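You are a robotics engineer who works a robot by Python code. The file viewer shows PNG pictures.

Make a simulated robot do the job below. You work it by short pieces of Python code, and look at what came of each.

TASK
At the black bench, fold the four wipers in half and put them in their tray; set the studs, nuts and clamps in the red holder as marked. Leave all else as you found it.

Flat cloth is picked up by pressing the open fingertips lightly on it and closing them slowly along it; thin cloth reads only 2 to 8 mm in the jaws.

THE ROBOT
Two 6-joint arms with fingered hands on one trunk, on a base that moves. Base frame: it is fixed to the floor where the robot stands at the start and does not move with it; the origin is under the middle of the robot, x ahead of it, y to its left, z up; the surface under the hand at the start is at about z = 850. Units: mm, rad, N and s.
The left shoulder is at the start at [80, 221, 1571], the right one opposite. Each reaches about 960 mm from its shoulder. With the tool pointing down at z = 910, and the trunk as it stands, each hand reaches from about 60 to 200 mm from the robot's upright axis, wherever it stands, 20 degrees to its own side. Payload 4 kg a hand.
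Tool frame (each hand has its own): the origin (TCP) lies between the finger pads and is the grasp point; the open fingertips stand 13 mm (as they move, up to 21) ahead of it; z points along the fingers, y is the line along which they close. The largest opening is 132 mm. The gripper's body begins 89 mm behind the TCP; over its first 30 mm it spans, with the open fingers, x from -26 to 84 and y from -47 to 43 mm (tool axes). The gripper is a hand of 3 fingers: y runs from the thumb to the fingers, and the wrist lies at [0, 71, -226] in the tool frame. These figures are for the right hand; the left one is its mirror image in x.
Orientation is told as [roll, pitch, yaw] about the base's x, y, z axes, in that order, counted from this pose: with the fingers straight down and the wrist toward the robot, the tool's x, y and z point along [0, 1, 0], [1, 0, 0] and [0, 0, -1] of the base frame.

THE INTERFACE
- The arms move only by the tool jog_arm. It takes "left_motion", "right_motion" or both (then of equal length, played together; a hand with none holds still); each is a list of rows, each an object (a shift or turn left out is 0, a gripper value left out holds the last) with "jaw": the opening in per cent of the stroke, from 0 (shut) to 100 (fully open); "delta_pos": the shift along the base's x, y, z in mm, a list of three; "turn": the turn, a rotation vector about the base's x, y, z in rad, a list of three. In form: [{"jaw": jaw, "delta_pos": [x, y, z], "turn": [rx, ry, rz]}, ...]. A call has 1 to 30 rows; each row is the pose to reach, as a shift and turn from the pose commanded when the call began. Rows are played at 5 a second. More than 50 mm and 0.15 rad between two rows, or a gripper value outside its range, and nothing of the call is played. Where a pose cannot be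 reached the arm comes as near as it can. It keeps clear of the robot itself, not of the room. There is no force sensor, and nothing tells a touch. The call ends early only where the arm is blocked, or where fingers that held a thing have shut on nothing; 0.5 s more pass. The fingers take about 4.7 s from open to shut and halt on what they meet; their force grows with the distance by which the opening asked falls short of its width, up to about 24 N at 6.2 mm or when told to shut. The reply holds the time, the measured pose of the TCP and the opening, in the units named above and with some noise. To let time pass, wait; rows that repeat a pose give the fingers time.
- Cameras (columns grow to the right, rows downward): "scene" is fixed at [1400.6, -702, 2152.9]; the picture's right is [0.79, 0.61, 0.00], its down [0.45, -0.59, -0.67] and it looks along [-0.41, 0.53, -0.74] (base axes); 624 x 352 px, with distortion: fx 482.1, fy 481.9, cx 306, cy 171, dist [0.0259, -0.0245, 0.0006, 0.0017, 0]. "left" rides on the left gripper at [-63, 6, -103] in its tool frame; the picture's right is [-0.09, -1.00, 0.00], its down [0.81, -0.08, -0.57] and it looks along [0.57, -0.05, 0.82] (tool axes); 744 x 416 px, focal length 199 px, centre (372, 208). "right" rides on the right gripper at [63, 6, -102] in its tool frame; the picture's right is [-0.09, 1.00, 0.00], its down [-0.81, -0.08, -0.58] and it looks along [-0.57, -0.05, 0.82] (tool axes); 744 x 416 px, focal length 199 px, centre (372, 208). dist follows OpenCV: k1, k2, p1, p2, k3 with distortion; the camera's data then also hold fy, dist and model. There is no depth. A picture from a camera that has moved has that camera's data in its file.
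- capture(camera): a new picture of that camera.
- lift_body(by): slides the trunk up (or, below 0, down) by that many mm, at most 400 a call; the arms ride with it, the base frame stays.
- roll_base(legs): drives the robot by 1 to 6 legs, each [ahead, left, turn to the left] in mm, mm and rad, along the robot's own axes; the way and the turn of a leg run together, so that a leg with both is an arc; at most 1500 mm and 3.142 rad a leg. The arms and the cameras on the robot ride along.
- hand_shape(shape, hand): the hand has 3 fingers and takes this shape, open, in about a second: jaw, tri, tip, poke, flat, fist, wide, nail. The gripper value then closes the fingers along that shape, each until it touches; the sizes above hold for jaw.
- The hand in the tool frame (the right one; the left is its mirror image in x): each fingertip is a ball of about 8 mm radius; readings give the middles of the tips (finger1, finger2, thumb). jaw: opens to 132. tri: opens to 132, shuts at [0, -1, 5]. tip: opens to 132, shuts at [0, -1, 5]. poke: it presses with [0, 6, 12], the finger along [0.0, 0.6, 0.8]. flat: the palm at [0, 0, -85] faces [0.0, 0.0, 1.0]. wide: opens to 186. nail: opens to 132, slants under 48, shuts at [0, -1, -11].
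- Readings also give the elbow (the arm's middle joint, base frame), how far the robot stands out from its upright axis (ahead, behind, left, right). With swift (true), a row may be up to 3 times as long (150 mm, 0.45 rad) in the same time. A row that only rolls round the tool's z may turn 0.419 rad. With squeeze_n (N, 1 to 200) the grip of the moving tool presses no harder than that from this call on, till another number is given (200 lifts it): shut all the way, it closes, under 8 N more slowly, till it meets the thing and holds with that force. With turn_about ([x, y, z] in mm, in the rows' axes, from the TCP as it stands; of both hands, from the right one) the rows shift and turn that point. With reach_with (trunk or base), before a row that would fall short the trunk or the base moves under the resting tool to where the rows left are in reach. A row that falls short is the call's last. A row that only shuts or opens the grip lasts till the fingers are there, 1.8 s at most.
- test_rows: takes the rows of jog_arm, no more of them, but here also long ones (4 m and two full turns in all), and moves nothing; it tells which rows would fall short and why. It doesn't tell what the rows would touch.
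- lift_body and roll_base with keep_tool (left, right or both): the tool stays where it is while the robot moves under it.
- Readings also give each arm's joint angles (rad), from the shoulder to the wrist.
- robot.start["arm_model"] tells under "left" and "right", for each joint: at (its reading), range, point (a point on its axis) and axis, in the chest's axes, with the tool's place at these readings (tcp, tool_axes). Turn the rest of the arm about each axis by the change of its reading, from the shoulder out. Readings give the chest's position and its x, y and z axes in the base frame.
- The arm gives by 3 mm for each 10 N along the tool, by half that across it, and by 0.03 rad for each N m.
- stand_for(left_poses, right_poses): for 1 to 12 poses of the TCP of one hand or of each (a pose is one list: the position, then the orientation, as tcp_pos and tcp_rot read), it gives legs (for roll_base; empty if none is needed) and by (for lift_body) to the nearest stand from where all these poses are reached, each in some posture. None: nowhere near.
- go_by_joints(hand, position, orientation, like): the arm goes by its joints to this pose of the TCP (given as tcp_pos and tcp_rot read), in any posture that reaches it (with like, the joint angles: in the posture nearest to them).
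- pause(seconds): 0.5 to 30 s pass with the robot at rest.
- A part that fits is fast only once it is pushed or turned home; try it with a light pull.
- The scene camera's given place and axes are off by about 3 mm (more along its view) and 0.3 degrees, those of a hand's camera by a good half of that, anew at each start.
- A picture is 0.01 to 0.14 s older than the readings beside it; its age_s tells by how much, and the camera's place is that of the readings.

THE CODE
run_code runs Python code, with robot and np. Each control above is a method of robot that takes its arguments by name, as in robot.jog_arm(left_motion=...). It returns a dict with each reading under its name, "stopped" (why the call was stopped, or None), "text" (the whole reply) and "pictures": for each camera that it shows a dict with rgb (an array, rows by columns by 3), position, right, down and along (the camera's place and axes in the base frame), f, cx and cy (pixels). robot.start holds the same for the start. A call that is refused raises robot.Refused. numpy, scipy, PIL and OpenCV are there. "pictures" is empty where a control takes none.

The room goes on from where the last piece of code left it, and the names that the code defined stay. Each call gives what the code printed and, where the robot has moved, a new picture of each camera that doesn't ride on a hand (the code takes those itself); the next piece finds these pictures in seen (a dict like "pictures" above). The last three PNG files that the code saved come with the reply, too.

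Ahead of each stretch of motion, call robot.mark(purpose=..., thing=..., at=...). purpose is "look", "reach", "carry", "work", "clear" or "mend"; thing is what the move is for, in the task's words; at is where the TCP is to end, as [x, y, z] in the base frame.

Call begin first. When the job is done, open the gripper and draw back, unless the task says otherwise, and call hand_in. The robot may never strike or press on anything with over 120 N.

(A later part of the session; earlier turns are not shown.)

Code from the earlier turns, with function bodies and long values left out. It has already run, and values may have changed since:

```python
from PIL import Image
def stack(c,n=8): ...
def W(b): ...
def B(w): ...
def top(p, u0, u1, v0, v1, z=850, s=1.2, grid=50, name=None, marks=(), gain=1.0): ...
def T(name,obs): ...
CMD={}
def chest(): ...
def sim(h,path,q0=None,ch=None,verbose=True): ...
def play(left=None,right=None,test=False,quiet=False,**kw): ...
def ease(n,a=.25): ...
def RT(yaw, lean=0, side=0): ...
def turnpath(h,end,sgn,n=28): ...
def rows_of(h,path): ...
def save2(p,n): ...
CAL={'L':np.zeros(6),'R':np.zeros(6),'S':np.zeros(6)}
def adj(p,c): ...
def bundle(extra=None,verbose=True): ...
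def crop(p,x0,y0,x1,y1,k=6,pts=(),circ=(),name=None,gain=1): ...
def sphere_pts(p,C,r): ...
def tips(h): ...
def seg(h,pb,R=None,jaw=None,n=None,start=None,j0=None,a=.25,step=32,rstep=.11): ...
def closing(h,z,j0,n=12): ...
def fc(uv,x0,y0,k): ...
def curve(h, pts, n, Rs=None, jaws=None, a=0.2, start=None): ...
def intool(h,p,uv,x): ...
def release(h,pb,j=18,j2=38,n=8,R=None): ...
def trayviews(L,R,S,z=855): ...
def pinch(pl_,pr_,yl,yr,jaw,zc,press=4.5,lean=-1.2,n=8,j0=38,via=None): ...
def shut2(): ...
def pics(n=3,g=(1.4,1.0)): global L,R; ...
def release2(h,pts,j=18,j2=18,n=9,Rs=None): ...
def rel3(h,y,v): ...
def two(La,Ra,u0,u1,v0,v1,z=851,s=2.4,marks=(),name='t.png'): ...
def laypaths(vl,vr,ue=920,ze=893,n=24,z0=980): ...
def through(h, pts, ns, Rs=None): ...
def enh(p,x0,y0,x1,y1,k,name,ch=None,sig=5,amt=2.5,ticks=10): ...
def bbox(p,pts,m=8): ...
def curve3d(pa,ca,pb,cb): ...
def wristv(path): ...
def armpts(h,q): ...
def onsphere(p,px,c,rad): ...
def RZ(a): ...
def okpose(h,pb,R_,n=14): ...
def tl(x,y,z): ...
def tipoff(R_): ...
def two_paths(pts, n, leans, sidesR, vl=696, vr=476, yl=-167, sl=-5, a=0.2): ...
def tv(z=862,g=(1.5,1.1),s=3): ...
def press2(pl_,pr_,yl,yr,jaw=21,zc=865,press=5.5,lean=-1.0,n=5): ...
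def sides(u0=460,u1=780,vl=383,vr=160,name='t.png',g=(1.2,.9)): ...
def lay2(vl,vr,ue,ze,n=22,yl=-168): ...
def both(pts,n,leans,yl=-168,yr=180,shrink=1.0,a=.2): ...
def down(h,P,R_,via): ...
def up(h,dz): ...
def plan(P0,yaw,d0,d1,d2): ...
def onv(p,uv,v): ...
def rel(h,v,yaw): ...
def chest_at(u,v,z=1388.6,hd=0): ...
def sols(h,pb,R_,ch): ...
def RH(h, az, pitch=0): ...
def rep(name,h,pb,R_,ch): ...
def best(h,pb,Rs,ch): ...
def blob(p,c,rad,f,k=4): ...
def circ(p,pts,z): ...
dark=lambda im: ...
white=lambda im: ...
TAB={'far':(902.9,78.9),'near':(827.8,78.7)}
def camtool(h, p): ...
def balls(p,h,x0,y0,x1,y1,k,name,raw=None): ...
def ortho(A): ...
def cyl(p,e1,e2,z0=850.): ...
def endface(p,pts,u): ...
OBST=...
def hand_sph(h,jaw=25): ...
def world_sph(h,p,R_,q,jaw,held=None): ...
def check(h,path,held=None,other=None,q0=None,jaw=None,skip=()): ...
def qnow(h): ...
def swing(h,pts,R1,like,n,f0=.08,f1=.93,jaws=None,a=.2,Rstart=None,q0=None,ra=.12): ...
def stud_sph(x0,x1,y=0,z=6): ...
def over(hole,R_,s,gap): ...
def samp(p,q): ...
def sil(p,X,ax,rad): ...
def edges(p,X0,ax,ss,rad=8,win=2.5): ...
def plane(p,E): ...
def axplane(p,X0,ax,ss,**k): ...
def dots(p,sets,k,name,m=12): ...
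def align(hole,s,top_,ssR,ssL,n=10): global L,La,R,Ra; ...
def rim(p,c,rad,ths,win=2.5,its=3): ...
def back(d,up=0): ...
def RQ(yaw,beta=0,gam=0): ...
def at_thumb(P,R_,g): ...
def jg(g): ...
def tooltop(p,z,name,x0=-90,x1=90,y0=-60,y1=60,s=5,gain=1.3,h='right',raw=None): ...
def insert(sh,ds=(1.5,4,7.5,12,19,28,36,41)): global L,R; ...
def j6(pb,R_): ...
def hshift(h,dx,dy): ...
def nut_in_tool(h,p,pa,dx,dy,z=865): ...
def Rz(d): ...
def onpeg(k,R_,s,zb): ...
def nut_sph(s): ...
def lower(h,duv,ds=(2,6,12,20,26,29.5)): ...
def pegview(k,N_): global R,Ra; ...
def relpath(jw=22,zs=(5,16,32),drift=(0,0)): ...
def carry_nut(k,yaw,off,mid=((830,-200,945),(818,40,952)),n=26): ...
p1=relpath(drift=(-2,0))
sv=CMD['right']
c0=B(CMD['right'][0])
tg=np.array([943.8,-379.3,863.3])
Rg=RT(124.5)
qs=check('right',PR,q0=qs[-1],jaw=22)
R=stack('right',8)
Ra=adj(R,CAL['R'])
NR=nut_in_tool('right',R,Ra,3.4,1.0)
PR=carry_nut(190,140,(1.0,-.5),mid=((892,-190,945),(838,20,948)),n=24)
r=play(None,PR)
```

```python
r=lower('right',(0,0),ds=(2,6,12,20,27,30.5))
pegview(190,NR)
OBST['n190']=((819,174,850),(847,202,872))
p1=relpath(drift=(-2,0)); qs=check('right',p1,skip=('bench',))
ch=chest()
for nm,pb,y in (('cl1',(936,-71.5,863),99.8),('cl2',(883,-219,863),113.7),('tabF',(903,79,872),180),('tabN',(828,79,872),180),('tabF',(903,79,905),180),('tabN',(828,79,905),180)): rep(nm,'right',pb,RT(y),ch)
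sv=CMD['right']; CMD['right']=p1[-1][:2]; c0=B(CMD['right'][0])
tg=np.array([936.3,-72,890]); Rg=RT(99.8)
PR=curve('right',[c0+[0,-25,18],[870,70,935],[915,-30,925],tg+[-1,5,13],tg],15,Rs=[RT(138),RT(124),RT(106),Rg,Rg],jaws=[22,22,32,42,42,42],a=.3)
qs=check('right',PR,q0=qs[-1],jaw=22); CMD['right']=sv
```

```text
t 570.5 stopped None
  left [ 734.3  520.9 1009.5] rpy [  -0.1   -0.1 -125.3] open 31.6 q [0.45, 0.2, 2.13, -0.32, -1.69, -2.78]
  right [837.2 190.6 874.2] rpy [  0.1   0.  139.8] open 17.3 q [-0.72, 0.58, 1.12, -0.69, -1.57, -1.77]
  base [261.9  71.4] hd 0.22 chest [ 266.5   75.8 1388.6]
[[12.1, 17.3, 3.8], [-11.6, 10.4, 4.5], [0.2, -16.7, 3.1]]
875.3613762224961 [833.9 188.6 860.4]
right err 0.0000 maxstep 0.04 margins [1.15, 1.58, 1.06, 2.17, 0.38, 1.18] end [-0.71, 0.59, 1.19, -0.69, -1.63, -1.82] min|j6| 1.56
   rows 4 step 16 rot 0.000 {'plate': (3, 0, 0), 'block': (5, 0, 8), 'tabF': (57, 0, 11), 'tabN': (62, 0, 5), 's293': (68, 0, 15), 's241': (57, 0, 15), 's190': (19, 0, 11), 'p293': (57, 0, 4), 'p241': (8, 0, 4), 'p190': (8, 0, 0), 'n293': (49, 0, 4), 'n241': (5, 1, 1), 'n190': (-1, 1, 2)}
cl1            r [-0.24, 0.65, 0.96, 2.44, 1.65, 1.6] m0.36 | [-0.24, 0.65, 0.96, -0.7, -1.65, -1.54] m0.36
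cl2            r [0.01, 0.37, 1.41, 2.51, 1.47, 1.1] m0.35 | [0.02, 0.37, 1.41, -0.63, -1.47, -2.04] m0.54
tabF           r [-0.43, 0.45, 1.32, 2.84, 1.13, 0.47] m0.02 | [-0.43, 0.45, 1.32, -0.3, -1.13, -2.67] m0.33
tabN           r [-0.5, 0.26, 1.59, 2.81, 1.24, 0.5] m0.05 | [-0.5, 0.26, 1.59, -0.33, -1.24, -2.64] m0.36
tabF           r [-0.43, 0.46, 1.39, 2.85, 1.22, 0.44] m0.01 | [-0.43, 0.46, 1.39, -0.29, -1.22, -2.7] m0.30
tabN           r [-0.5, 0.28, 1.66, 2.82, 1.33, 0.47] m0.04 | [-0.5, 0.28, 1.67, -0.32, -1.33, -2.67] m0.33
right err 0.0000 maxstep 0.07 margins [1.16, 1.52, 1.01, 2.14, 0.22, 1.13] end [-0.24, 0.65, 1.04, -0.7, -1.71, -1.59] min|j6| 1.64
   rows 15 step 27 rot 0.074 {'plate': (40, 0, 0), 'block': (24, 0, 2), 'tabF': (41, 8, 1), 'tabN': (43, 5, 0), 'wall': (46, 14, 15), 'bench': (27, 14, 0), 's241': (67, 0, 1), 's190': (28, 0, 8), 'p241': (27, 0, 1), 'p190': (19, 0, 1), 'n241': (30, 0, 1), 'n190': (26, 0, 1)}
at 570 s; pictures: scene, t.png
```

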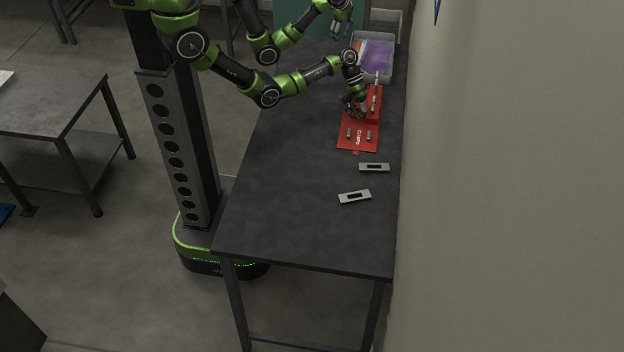

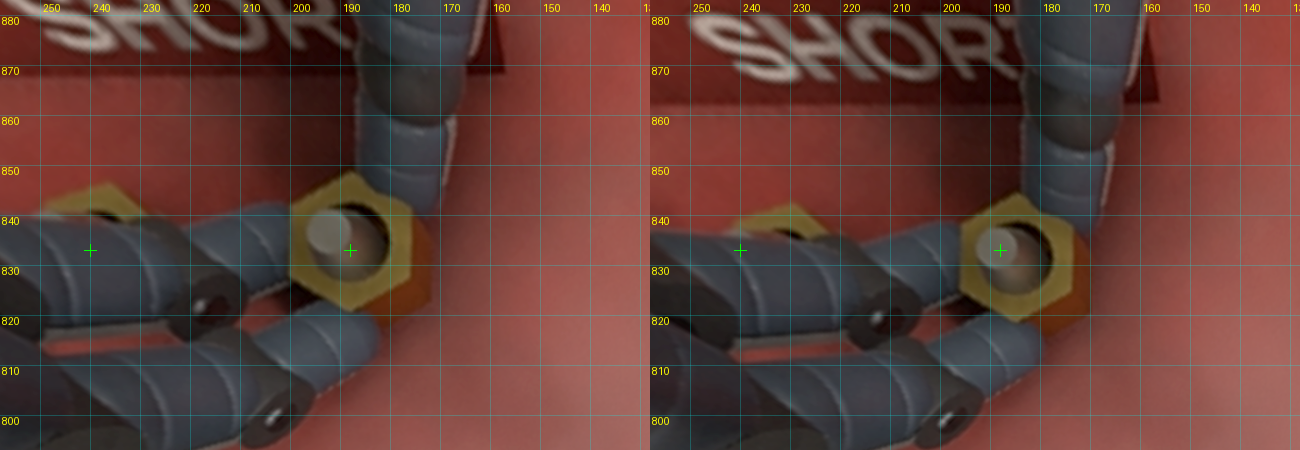

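```python
robot.mark(purpose='clear',thing='nut',at=p1[-1][0].tolist())
r=play(None,p1,quiet=True); print(r['right_opening'],r['stopped'])
robot.mark(purpose='reach',thing='clamp',at=W(tg).tolist())
r=play(None,PR)
R=stack('right',10); Ra=adj(R,CAL['R']); RC1=R
tooltop(Ra,865,'r.png',x0=-70,x1=70,y0=-50,y1=50,s=6,raw=R)
Image.fromarray(R['rgb'].astype(np.uint8)).resize((1488,832),Image.BICUBIC).save('a.png')
```

```text
30.3 None
t 575.9 stopped None
  left [ 734.2  520.6 1009.6] rpy [  -0.1   -0.1 -125.3] open 31.6 q [0.45, 0.2, 2.13, -0.32, -1.69, -2.78]
  right [936.9 -71.  890.6] rpy [  0.1  -0.2 100.1] open 55.4 q [-0.24, 0.63, 1.08, -0.7, -1.72, -1.61]
  base [261.9  71.4] hd 0.22 chest [ 267.1   74.8 1388.6]
tool at [936.5 -71.  890.6]
at 576 s; pictures: scene, r.png, a.png
```

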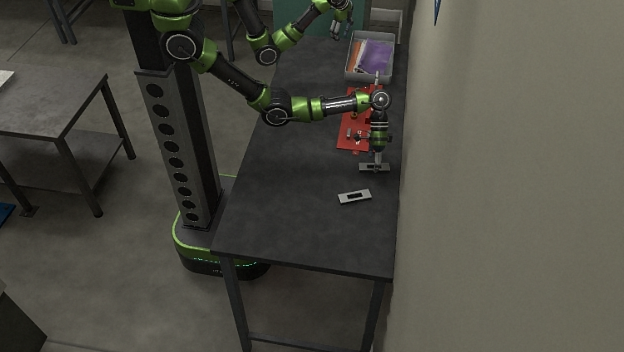

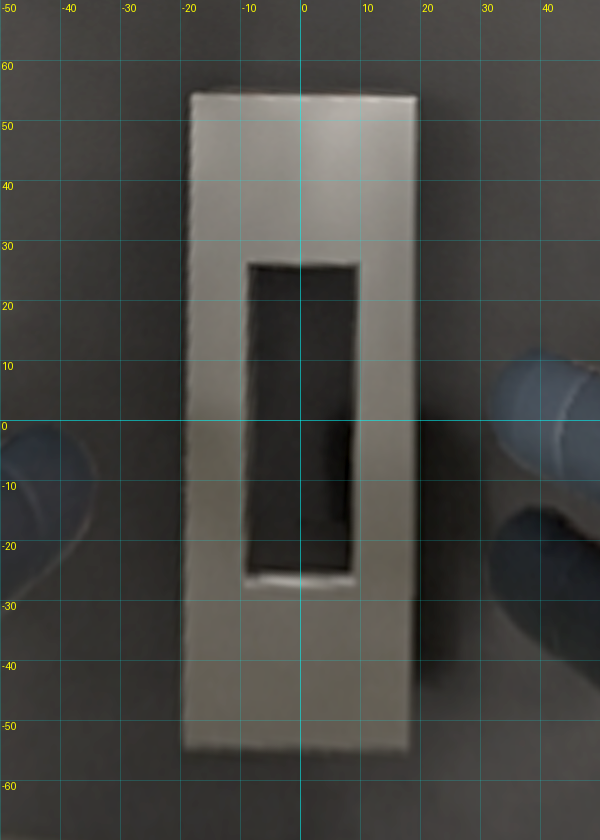

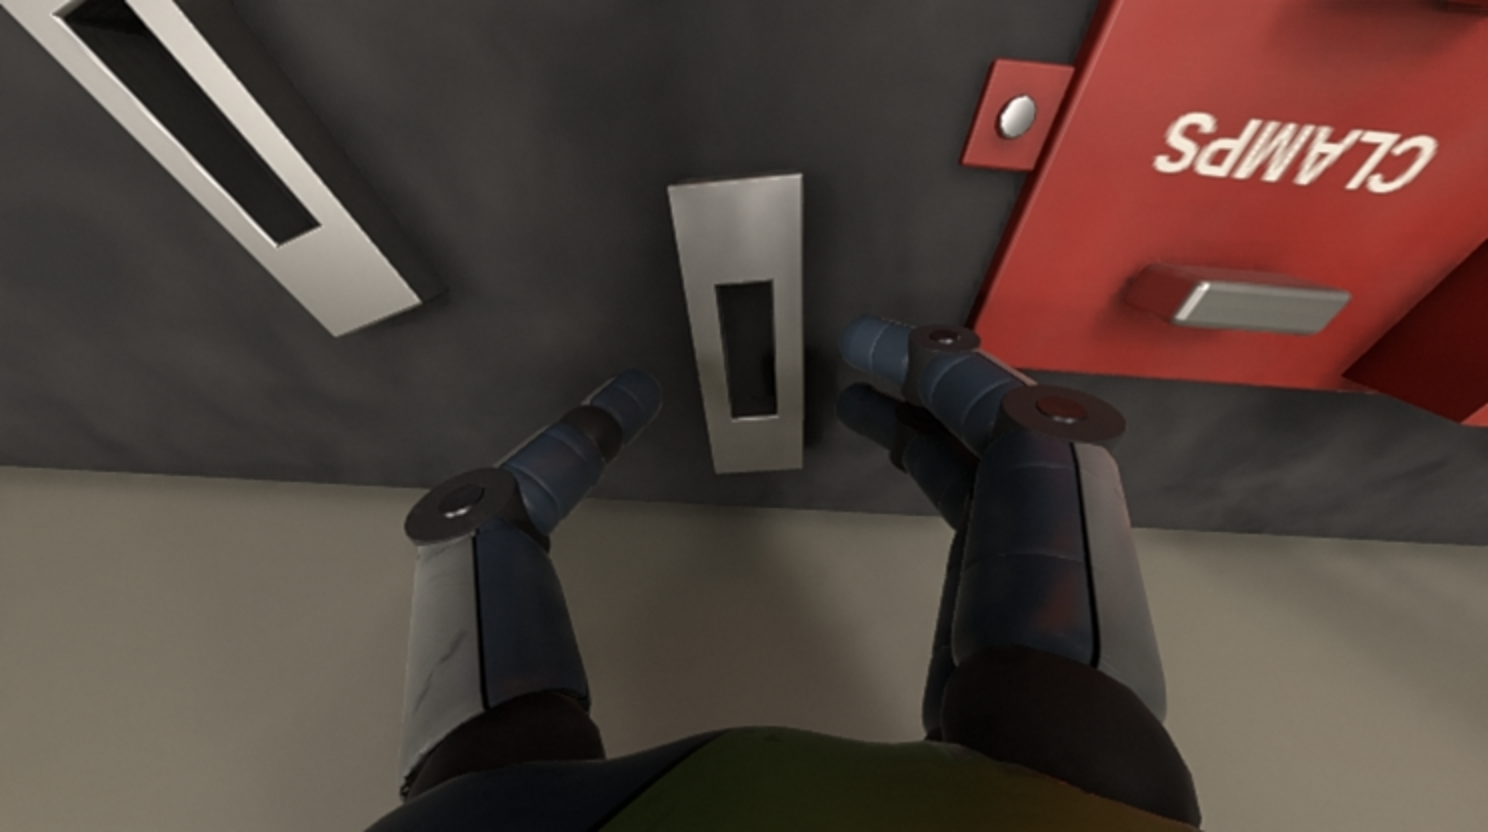

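```python
tr=hshift('right',-.3,.3)
PR=curve('right',[[*tr[:2],876],[*tr[:2],863.3]],4,Rs=[RT(99.1),RT(99.1)])
robot.mark(purpose='reach',thing='clamp',at=PR[-1][0].tolist())
r=play(None,PR+[(*PR[-1][:2],0)],squeeze_n=24); print(r['right_fingertips'])
R=stack('right',10); Ra=adj(R,CAL['R']); RC1g=R
tooltop(Ra,865,'r.png',x0=-70,x1=70,y0=-50,y1=50,s=6,raw=R)
Rc=adj(RC1,CAL['R'])
ims=[top(Rc,870,940,30,130,z=z,s=7,grid=10,gain=1.2,marks=list(TAB.values())) for z in (878,857)]
I=Image.new('RGB',(ims[0].width*2,ims[0].height)); I.paste(ims[0],(0,0)); I.paste(ims[1],(ims[0].width,0)); I.save('t.png'); print(TAB)
```

```text
t 578.8 stopped None
  left [ 734.4  520.7 1009.6] rpy [  -0.1   -0.1 -125.3] open 31.6 q [0.45, 0.2, 2.13, -0.32, -1.69, -2.78]
  right [937.1 -71.2 863.7] rpy [ 0.3 -0.3 99.2] open 35.4 q [-0.24, 0.64, 0.98, -0.7, -1.66, -1.54]
  base [261.9  71.4] hd 0.22 chest [ 267.1   75.  1388.6]
[[12.5, 26.2, 4.8], [-11.7, 25.6, 5.4], [0.5, -23.1, 3.1]]
tool at [936.7 -71.1 863.7]
{'far': (902.9, 78.9), 'near': (827.8, 78.7)}
at 579 s; pictures: scene, r.png, t.png
```

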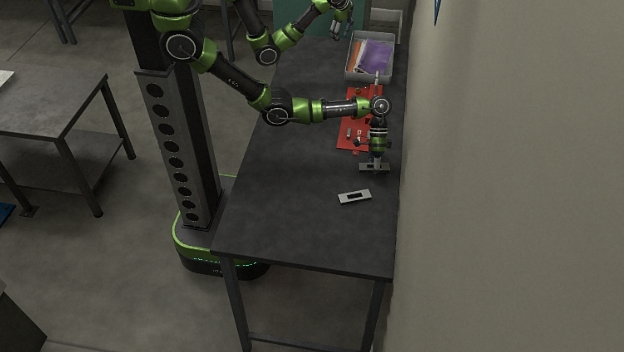

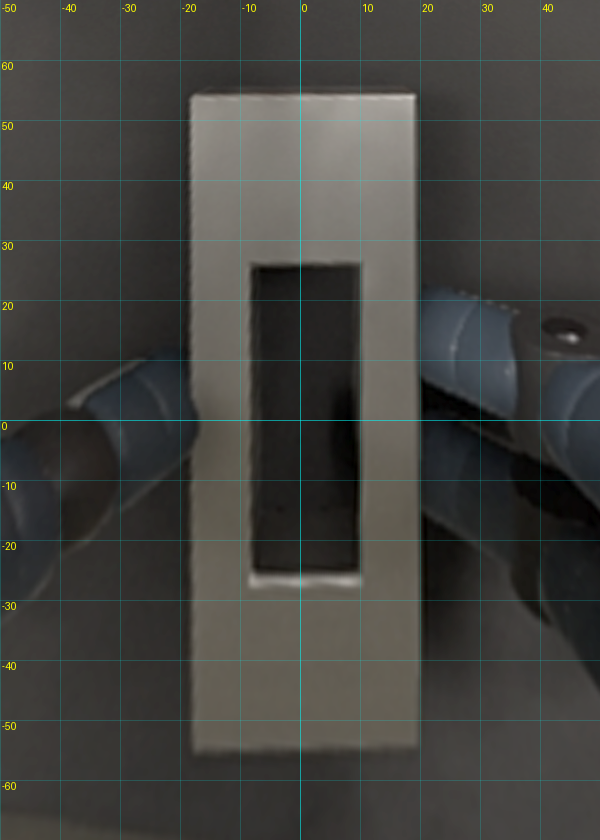

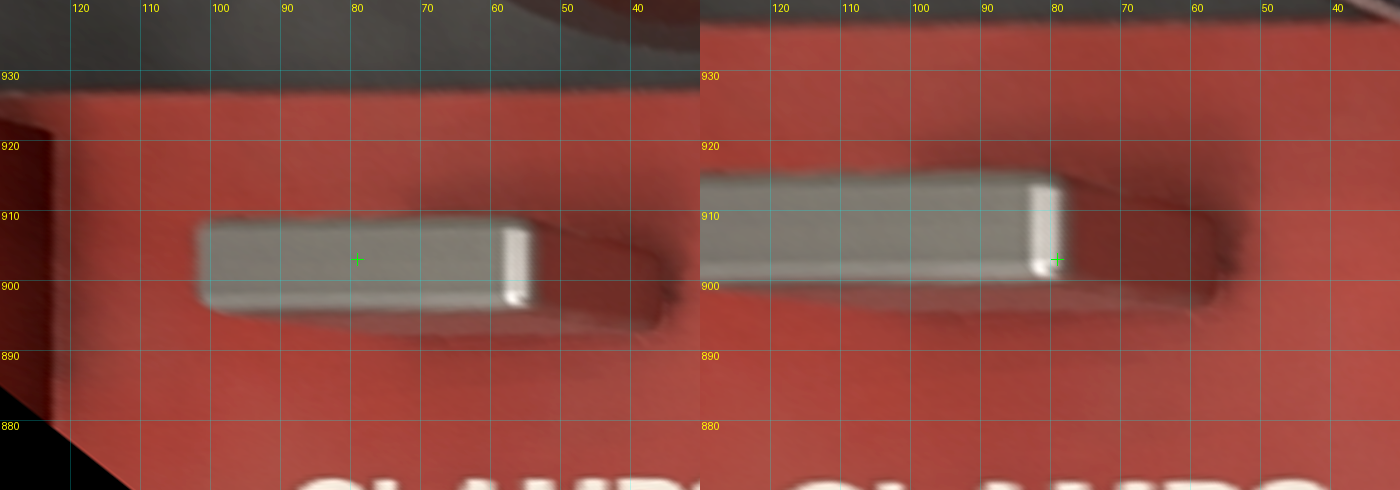

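```python
NC=nut_in_tool('right',R,Ra,-.5,.7); print(NC)
def clamp_sph(s): return np.array([[s[0]+x,s[1]+y,s[2]-7.5,7.5] for x in np.linspace(-47,47,7) for y in (-11.5,11.5)])
def ontab(k,R_,s,zb): return B(W([*TAB[k],zb])-R_@np.array(s))
Rp=RT(180); Pe=ontab('far',Rp,NC,886)+[.3,-.9,0]; c1=B(CMD['right'][0])
PR=through('right',[c1+[0,0,8],c1+[0,3,30],[926,-20,920],[909,48,922],Pe+[0,-3,10],Pe],[2,2,4,5,4,2],Rs=[RT(99.1),RT(101),RT(126),RT(160),RT(178.5),Rp])
qs=check('right',PR,clamp_sph(NC),skip=('bench',),jaw=27)
_=check('right',[(W(ontab('far',Rp,NC,857)),Rp,36)],skip=('bench',),q0=qs[-1])
robot.mark(purpose='carry',thing='clamp',at=W(Pe).tolist())
r=play(None,PR); print(r['right_fingertips'])
def tabview(k,N_):
    global R,Ra
    R=stack('right',10); Ra=adj(R,CAL['R']); t,Rt=camtool('right',R); zt=(t+Rt@N_)[2]+15; print(zt,B(t+Rt@N_)); u_,v_=TAB[k]
    ims=[top(Ra,800,940,v_-70,v_+70,z=z,s=5,grid=10,gain=1.2,marks=list(TAB.values())) for z in (zt,878)]
    I=Image.new('RGB',(ims[0].width*2,ims[0].height)); I.paste(ims[0],(0,0)); I.paste(ims[1],(ims[0].width,0)); I.save('t.png')
tabview('far',NC)
```

```text
[-0.6  0.6 13.7]
right err 0.0000 maxstep 0.10 margins [1.44, 1.51, 0.93, 2.16, 0.3, 0.3] end [-0.43, 0.46, 1.38, -0.29, -1.21, -2.7] min|j6| 1.21
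   rows 19 step 17 rot 0.119 {'plate': (29, 18, 23), 'block': (27, 18, 24), 'tabF': (8, 18, 28), 'tabN': (38, 18, 3), 'wall': (37, 3, 23), 's190': (48, 18, 23), 'n190': (62, 18, 24)}
right err 0.0000 maxstep 0.08 margins [1.44, 1.6, 1.25, 2.56, 0.88, 0.33] end [-0.43, 0.45, 1.31, -0.3, -1.13, -2.67] min|j6| 1.13
   rows 1 step 154 rot 1.412 {'plate': (1, 0, 0), 'block': (61, 0, 1), 'tabF': (17, 0, 1), 'tabN': (17, 0, 3), 'wall': (56, 0, 11)}
t 583.0 stopped None
  left [ 734.5  520.9 1009.4] rpy [  -0.1   -0.2 -125.3] open 31.6 q [0.45, 0.2, 2.13, -0.32, -1.69, -2.78]
  right [904.3  78.1 900.4] rpy [ -0.2  -0.2 179.8] open 35.0 q [-0.43, 0.45, 1.41, -0.29, -1.22, -2.7]
  base [261.9  71.4] hd 0.22 chest [ 267.4   75.2 1388.6]
[[12.5, 26.2, 4.8], [-11.7, 25.6, 5.4], [0.5, -23.1, 3.1]]
901.7339159040569 [903.2  78.6 886.7]
at 583 s; pictures: scene, t.png
```

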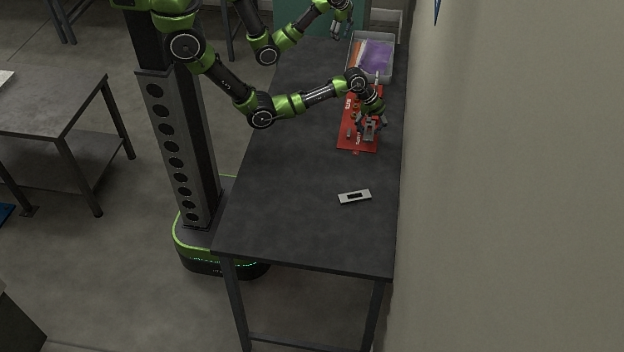

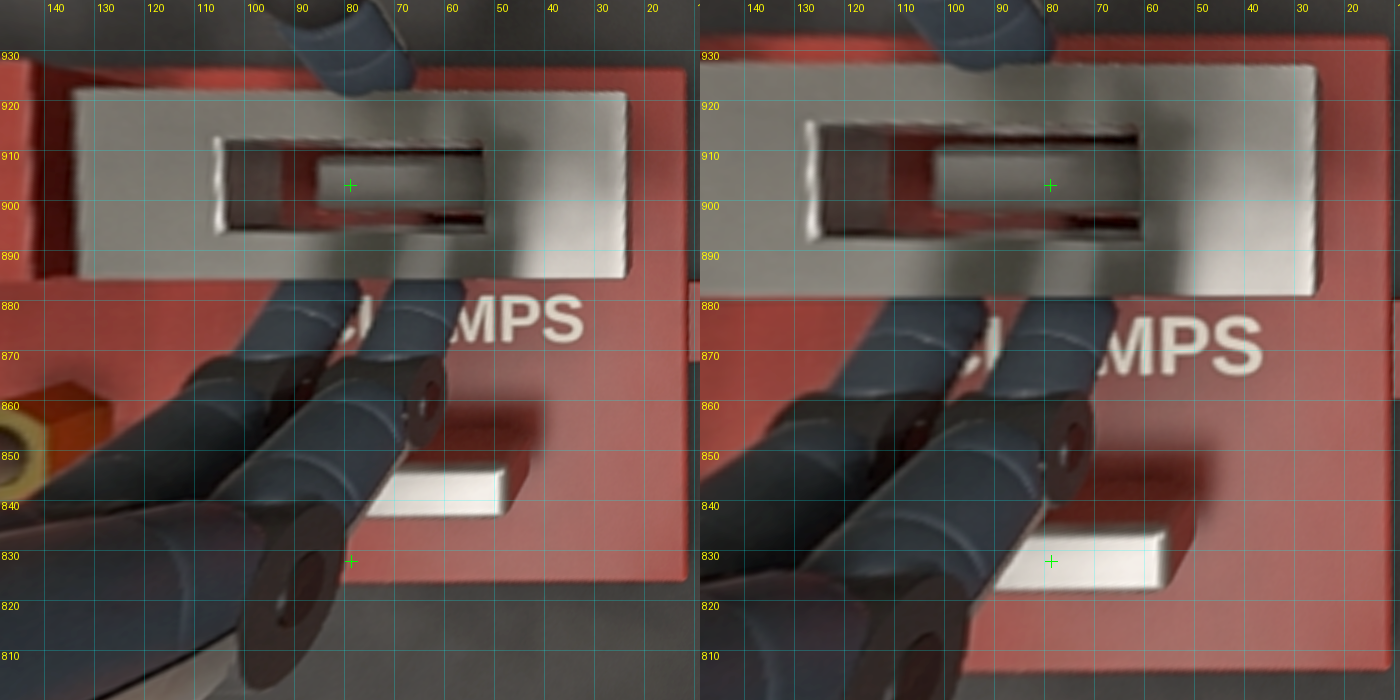

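```python
r=lower('right',(.5,0),ds=(2,6,12,20,26,29.3))
tabview('far',NC)
p1=relpath(jw=37,zs=(4,14,30)); qs=check('right',p1,skip=('bench',))
sv=CMD['right']; CMD['right']=p1[-1][:2]; c0=B(CMD['right'][0])
tg=np.array([883,-220,863.3]); Rg=RT(113.7)
PR=curve('right',[c0+[-1,-22,16],[892,-80,925],tg+[2,24,48],tg+[0,.5,24],tg],18,Rs=[RT(175),RT(145),RT(117),Rg,Rg],jaws=[37,38,42,42,42,42],a=.3)
PR.append((*PR[-1][:2],0))
OBST['c1']=((884,24,850),(922,134,872))
qs=check('right',PR,q0=qs[-1],jaw=37); CMD['right']=sv
top(adj(RC1,CAL['R']),820,950,-270,-170,z=865,s=6,grid=10,gain=1.3,name='a.png',marks=[(883,-219.3)])
```

```text
t 584.5 stopped None
  left [ 734.4  520.8 1009.5] rpy [  -0.1   -0.1 -125.3] open 31.6 q [0.45, 0.2, 2.13, -0.32, -1.69, -2.78]
  right [904.9  78.3 871.8] rpy [ -0.2  -0.1 179.7] open 34.7 q [-0.43, 0.44, 1.34, -0.3, -1.14, -2.67]
  base [261.9  71.4] hd 0.22 chest [ 267.2   75.2 1388.7]
[[12.6, 25.1, 4.9], [-11.8, 25.2, 4.9], [1.0, -24.0, 2.7]]
873.0492688169003 [903.8  79.  858. ]
right err 0.0001 maxstep 0.04 margins [1.44, 1.6, 1.18, 2.56, 0.8, 0.3] end [-0.43, 0.46, 1.38, -0.29, -1.21, -2.7] min|j6| 1.13
   rows 4 step 16 rot 0.000 {'plate': (0, 0, 0), 'block': (62, 0, 1), 'tabF': (17, 0, 1), 'tabN': (17, 0, 3), 'wall': (55, 3, 11)}
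right err 0.0000 maxstep 0.06 margins [1.44, 1.52, 0.98, 2.24, 0.44, 0.31] end [0.02, 0.37, 1.42, -0.63, -1.47, -2.04] min|j6| 1.22
   rows 19 step 25 rot 0.100 {'plate': (35, 0, 0), 'block': (67, 0, 1), 'tabF': (25, 0, 1), 'tabN': (35, 0, 0), 'wall': (55, 0, 11), 'bench': (0, 17, 0), 'c1': (22, 0, 1)}
at 585 s; pictures: scene, t.png, a.png
```

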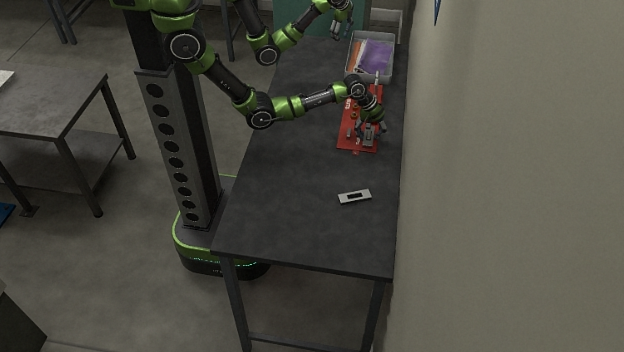

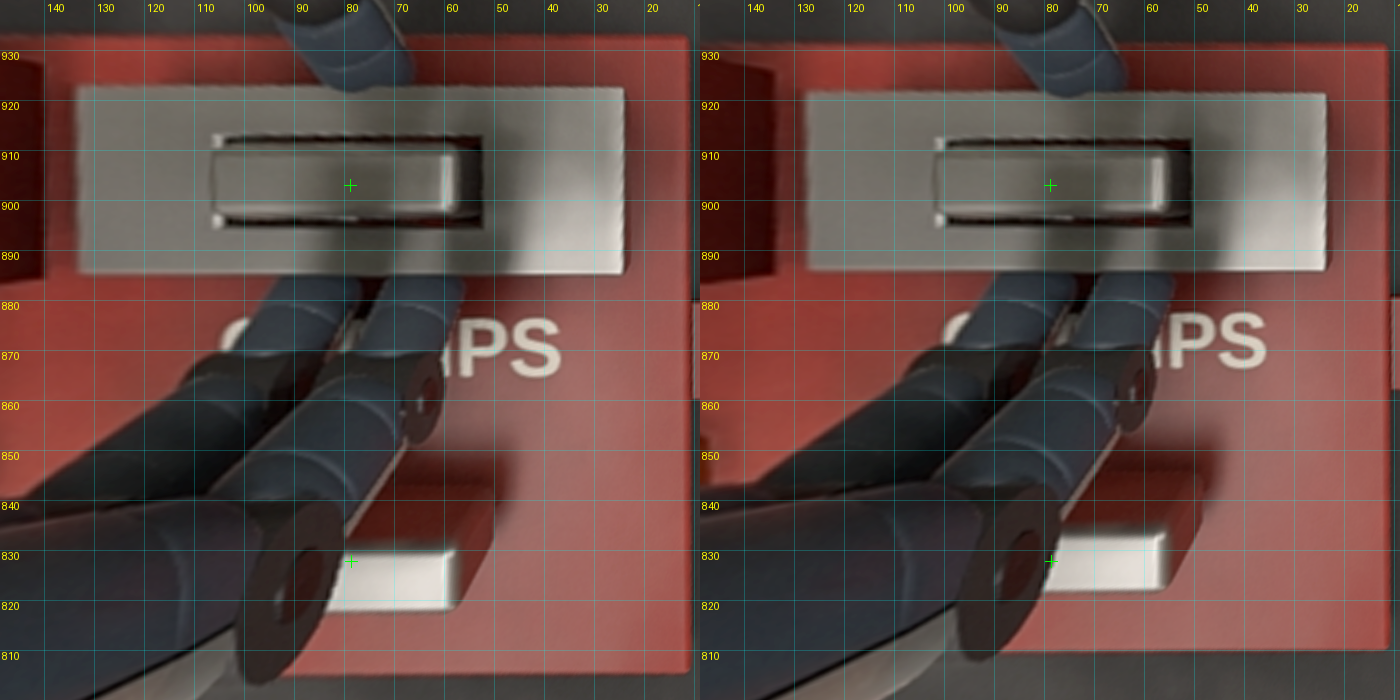

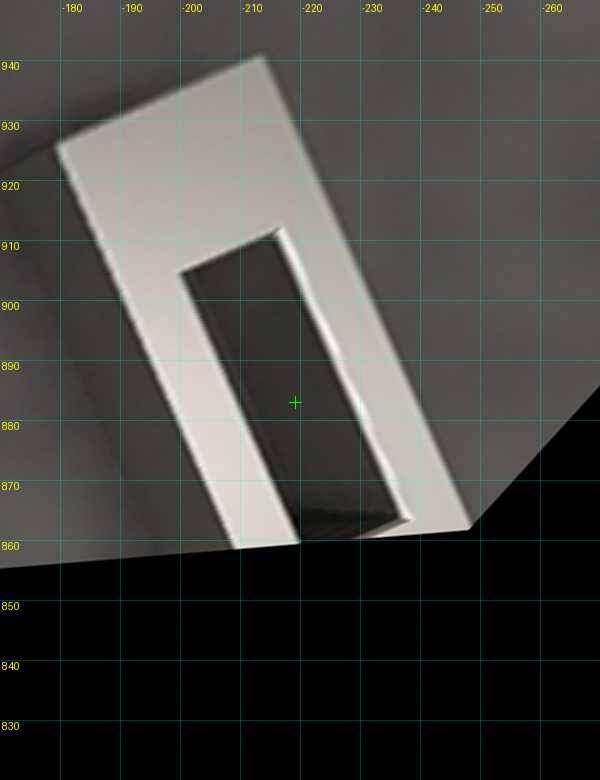

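```python
robot.mark(purpose='clear',thing='clamp',at=p1[-1][0].tolist())
r=play(None,p1,quiet=True); print(r['right_opening'],r['stopped'])
tg=np.array([883.8,-220.3,863.3]); Rg=RT(113.6)
PR=curve('right',[c0+[-1,-22,16],[892,-80,925],tg+[2,24,48],tg+[0,.5,24],tg],18,Rs=[RT(175),RT(145),RT(117),Rg,Rg],jaws=[37,38,42,42,42,42],a=.3)
PR.append((*PR[-1][:2],0))
robot.mark(purpose='reach',thing='clamp',at=W(tg).tolist())
r=play(None,PR,squeeze_n=24); print(r['right_fingertips'])
R=stack('right',10); Ra=adj(R,CAL['R']); RC2g=R
tooltop(Ra,865,'r.png',x0=-70,x1=70,y0=-50,y1=50,s=6,raw=R)
```

```text
49.0 None
t 592.5 stopped None
  left [ 734.4  520.1 1009.8] rpy [  -0.2   -0.1 -125.3] open 31.6 q [0.45, 0.2, 2.13, -0.32, -1.69, -2.78]
  right [ 883.8 -220.1  863.6] rpy [  0.1  -0.3 113.5] open 34.3 q [0.02, 0.36, 1.44, -0.62, -1.48, -2.04]
  base [261.9  71.4] hd 0.22 chest [ 267.    74.1 1388.6]
[[11.6, 26.5, 4.9], [-11.4, 26.7, 4.5], [0.0, -21.2, 3.0]]
tool at [ 883.4 -219.9  863.6]
at 593 s; pictures: scene, r.png
```

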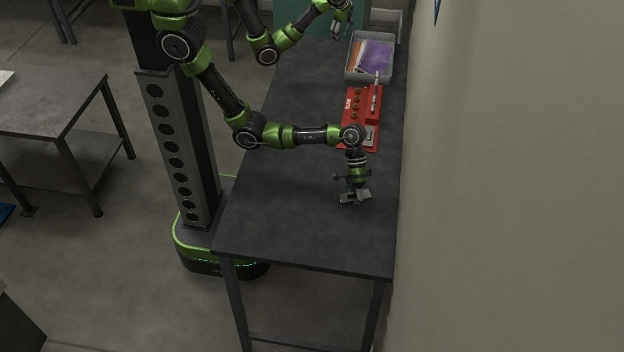

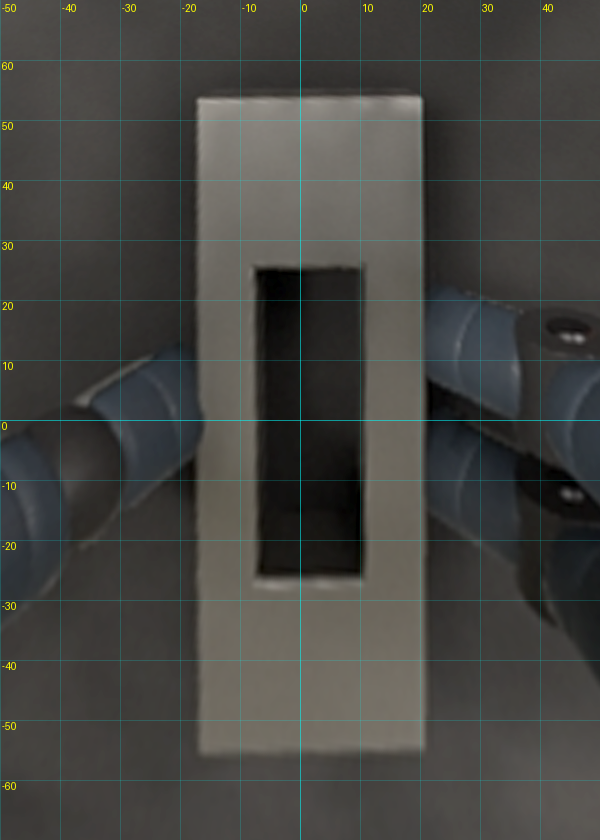

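```python
NC=nut_in_tool('right',R,Ra,-.9,1.7); print(NC)
Rp=RT(180); Pe=ontab('near',Rp,NC,886)+[.6,-.8,0]; c1=B(CMD['right'][0])
PR=through('right',[c1+[0,0,8],c1+[-1,4,30],[864,-120,922],[838,20,924],Pe+[0,-4,10],Pe],[2,2,4,6,4,2],Rs=[RT(113.6),RT(115),RT(136),RT(166),RT(179),Rp])
qs=check('right',PR,clamp_sph(NC),skip=('bench',),jaw=27)
_=check('right',[(W(ontab('near',Rp,NC,857)),Rp,37)],skip=('bench',),q0=qs[-1])
robot.mark(purpose='carry',thing='clamp',at=W(Pe).tolist())
r=play(None,PR); print(r['right_fingertips'])
tabview('near',NC)
```

```text
[-0.9  1.6 13.6]
right err 0.0001 maxstep 0.08 margins [1.37, 1.43, 0.84, 2.23, 0.47, 0.34] end [-0.49, 0.28, 1.65, -0.32, -1.31, -2.67] min|j6| 1.31
   rows 20 step 32 rot 0.092 {'plate': (29, 19, 23), 'block': (45, 19, 23), 'tabF': (36, 19, 5), 'tabN': (8, 19, 28), 'p190': (52, 19, 23), 'n190': (46, 19, 23), 'c1': (28, 19, 2)}
right err 0.0000 maxstep 0.07 margins [1.37, 1.42, 0.98, 2.53, 0.77, 0.36] end [-0.5, 0.27, 1.59, -0.33, -1.24, -2.64] min|j6| 1.24
   rows 1 step 303 rot 1.159 {'plate': (1, 0, 0), 'tabF': (14, 0, 5), 'tabN': (17, 0, 0), 'c1': (6, 0, 5)}
t 597.3 stopped None
  left [ 734.4  520.9 1009.4] rpy [  -0.1   -0.2 -125.3] open 31.6 q [0.45, 0.2, 2.13, -0.32, -1.69, -2.78]
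  right [829.8  78.7 900.1] rpy [  -0.1    0.1 -180. ] open 34.3 q [-0.5, 0.27, 1.67, -0.32, -1.32, -2.66]
  base [261.9  71.4] hd 0.22 chest [ 266.9   75.2 1388.6]
[[11.6, 26.5, 4.9], [-12.6, 27.3, 5.4], [0.0, -21.2, 3.0]]
901.4679646782397 [827.8  79.6 886.5]
at 597 s; pictures: scene, t.png
```

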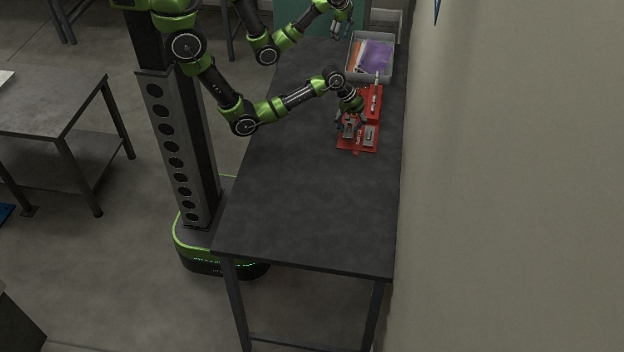

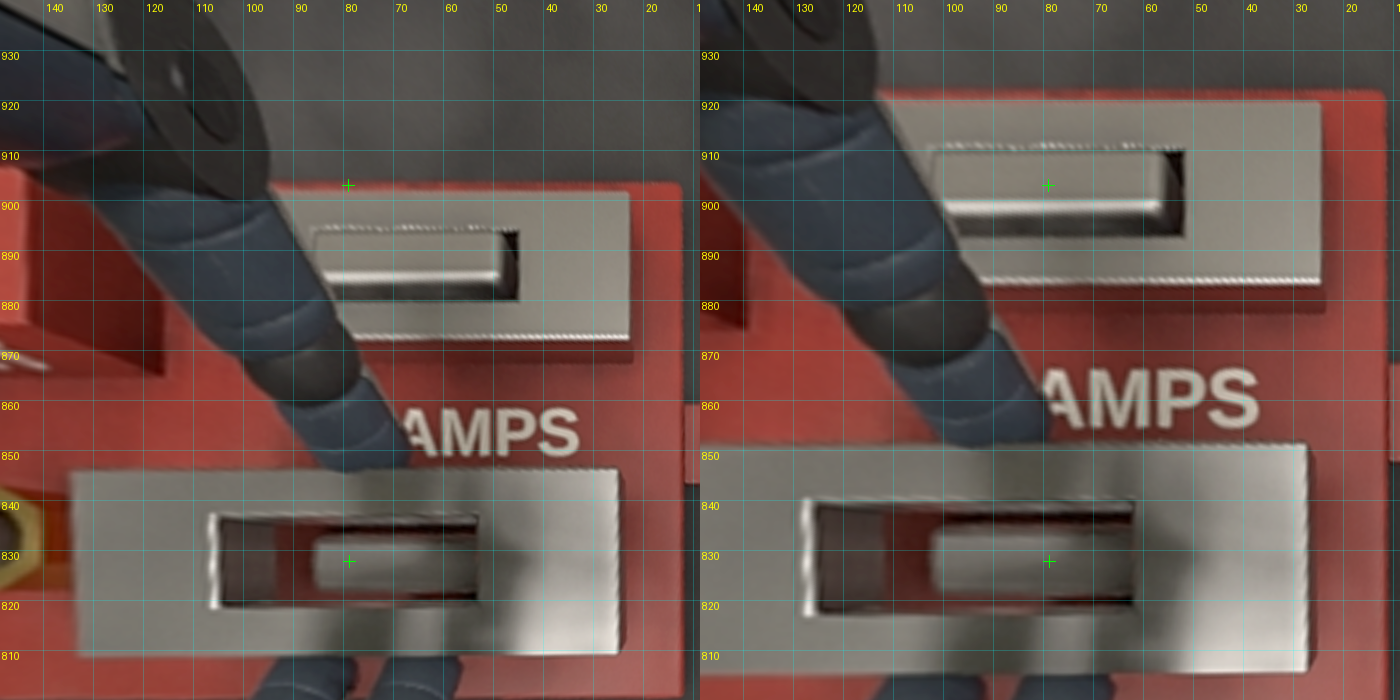

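```python
r=lower('right',(0,-.7),ds=(2,6,12,20,26,29))
tabview('near',NC)
```

```text
t 598.8 stopped None
  left [ 734.4  520.9 1009.5] rpy [  -0.1   -0.1 -125.3] open 31.6 q [0.45, 0.2, 2.13, -0.32, -1.69, -2.78]
  right [830.1  78.6 871.9] rpy [ -0.1   0.1 179.9] open 34.3 q [-0.5, 0.26, 1.61, -0.33, -1.24, -2.64]
  base [261.9  71.4] hd 0.22 chest [ 266.8   75.1 1388.7]
[[11.6, 26.5, 4.9], [-12.0, 25.7, 5.6], [0.2, -23.2, 2.9]]
873.0723429279608 [828.1  79.4 858.1]
at 599 s; pictures: scene, t.png
```

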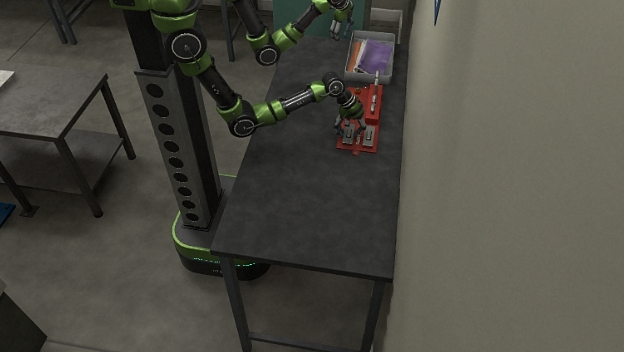

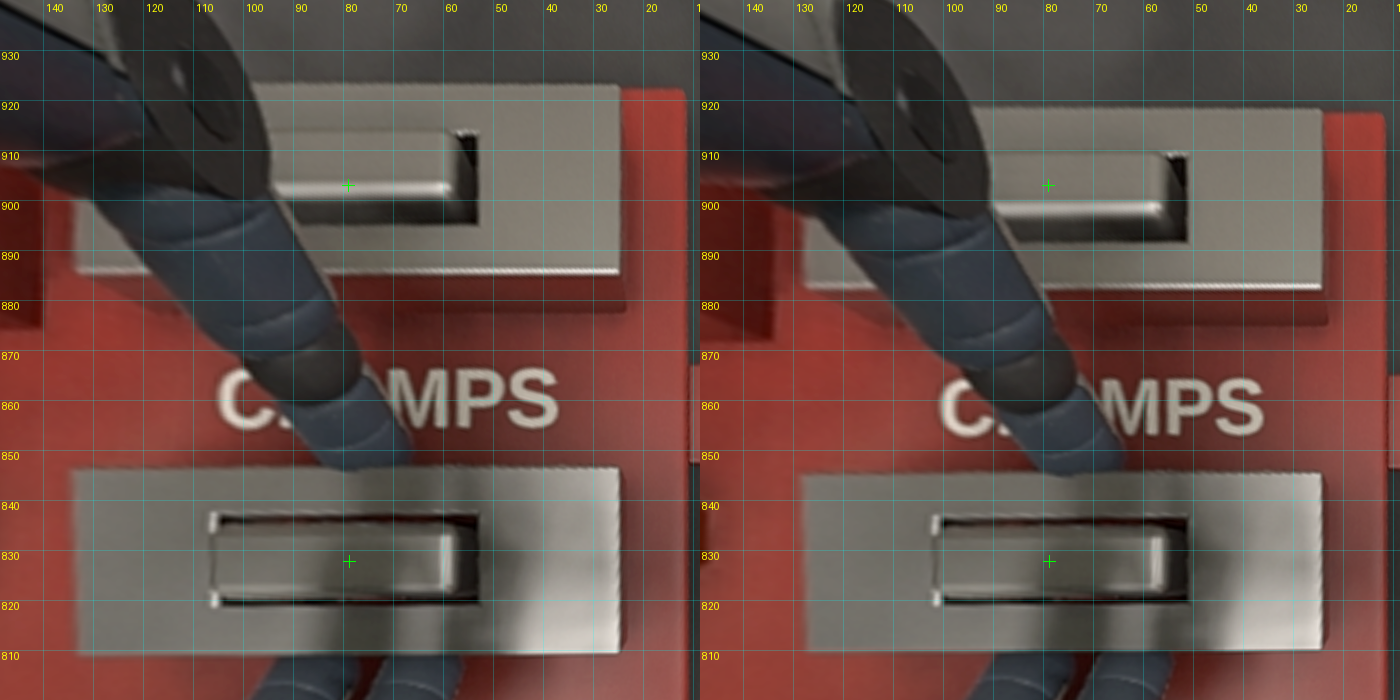

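```python
p0,R0_=CMD['right']; c0=B(p0)
PR=[(p0,R0_,37)]+curve('right',[c0+[0,0,18],c0+[-4,-6,52],[785,10,985],[735,-50,1010]],16,Rs=[R0_,RT(179),RT(165),RT(150)],jaws=[37,37,40,62,80],a=.35)
PL=[(*CMD['left'],float(j)) for j in np.r_[24,np.linspace(24,80,16)]]
OBST['c2']=((809,24,850),(847,134,872))
qs=check('right',PR,other=PL,skip=('bench',),jaw=37)
robot.mark(purpose='clear',thing='clamp',at=PR[-1][0].tolist())
r=play(PL,PR)
L=stack('left',10);R=stack('right',10);Sx=stack('scene',12)
for p,n_,g in ((L,'l.png',1.4),(R,'r.png',1.1)):
    Image.fromarray((255*(np.clip(p['rgb'],0,255)/255.)**(1/g)).astype(np.uint8)).resize((1488,832),Image.BICUBIC).save(n_)
Image.fromarray(np.clip(Sx['rgb'],0,255).astype(np.uint8)[10:290,200:440]).resize((960,1120),Image.BICUBIC).save('s.png')
```

```text
right err 0.0001 maxstep 0.06 margins [1.38, 1.28, 0.35, 2.31, 0.18, 0.33] end [-0.38, 0.13, 2.22, -0.55, -1.83, -2.53] min|j6| 1.23
   rows 17 step 21 rot 0.062 {'plate': (1, 0, 0), 'tabF': (13, 0, 5), 'tabN': (16, 0, 0), 'c1': (6, 0, 5), 'c2': (3, 0, 0)}
t 603.6 stopped None
  left [ 734.4  520.6 1009.6] rpy [  -0.1   -0.1 -125.3] open 106.8 q [0.45, 0.2, 2.13, -0.32, -1.69, -2.78]
  right [ 734.8  -47.8 1010.7] rpy [ -0.2  -0.  150.1] open 105.7 q [-0.39, 0.13, 2.23, -0.55, -1.83, -2.52]
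  base [261.9  71.4] hd 0.22 chest [ 266.1   74.8 1388.6]
at 604 s; pictures: scene, l.png, r.png, s.png
```

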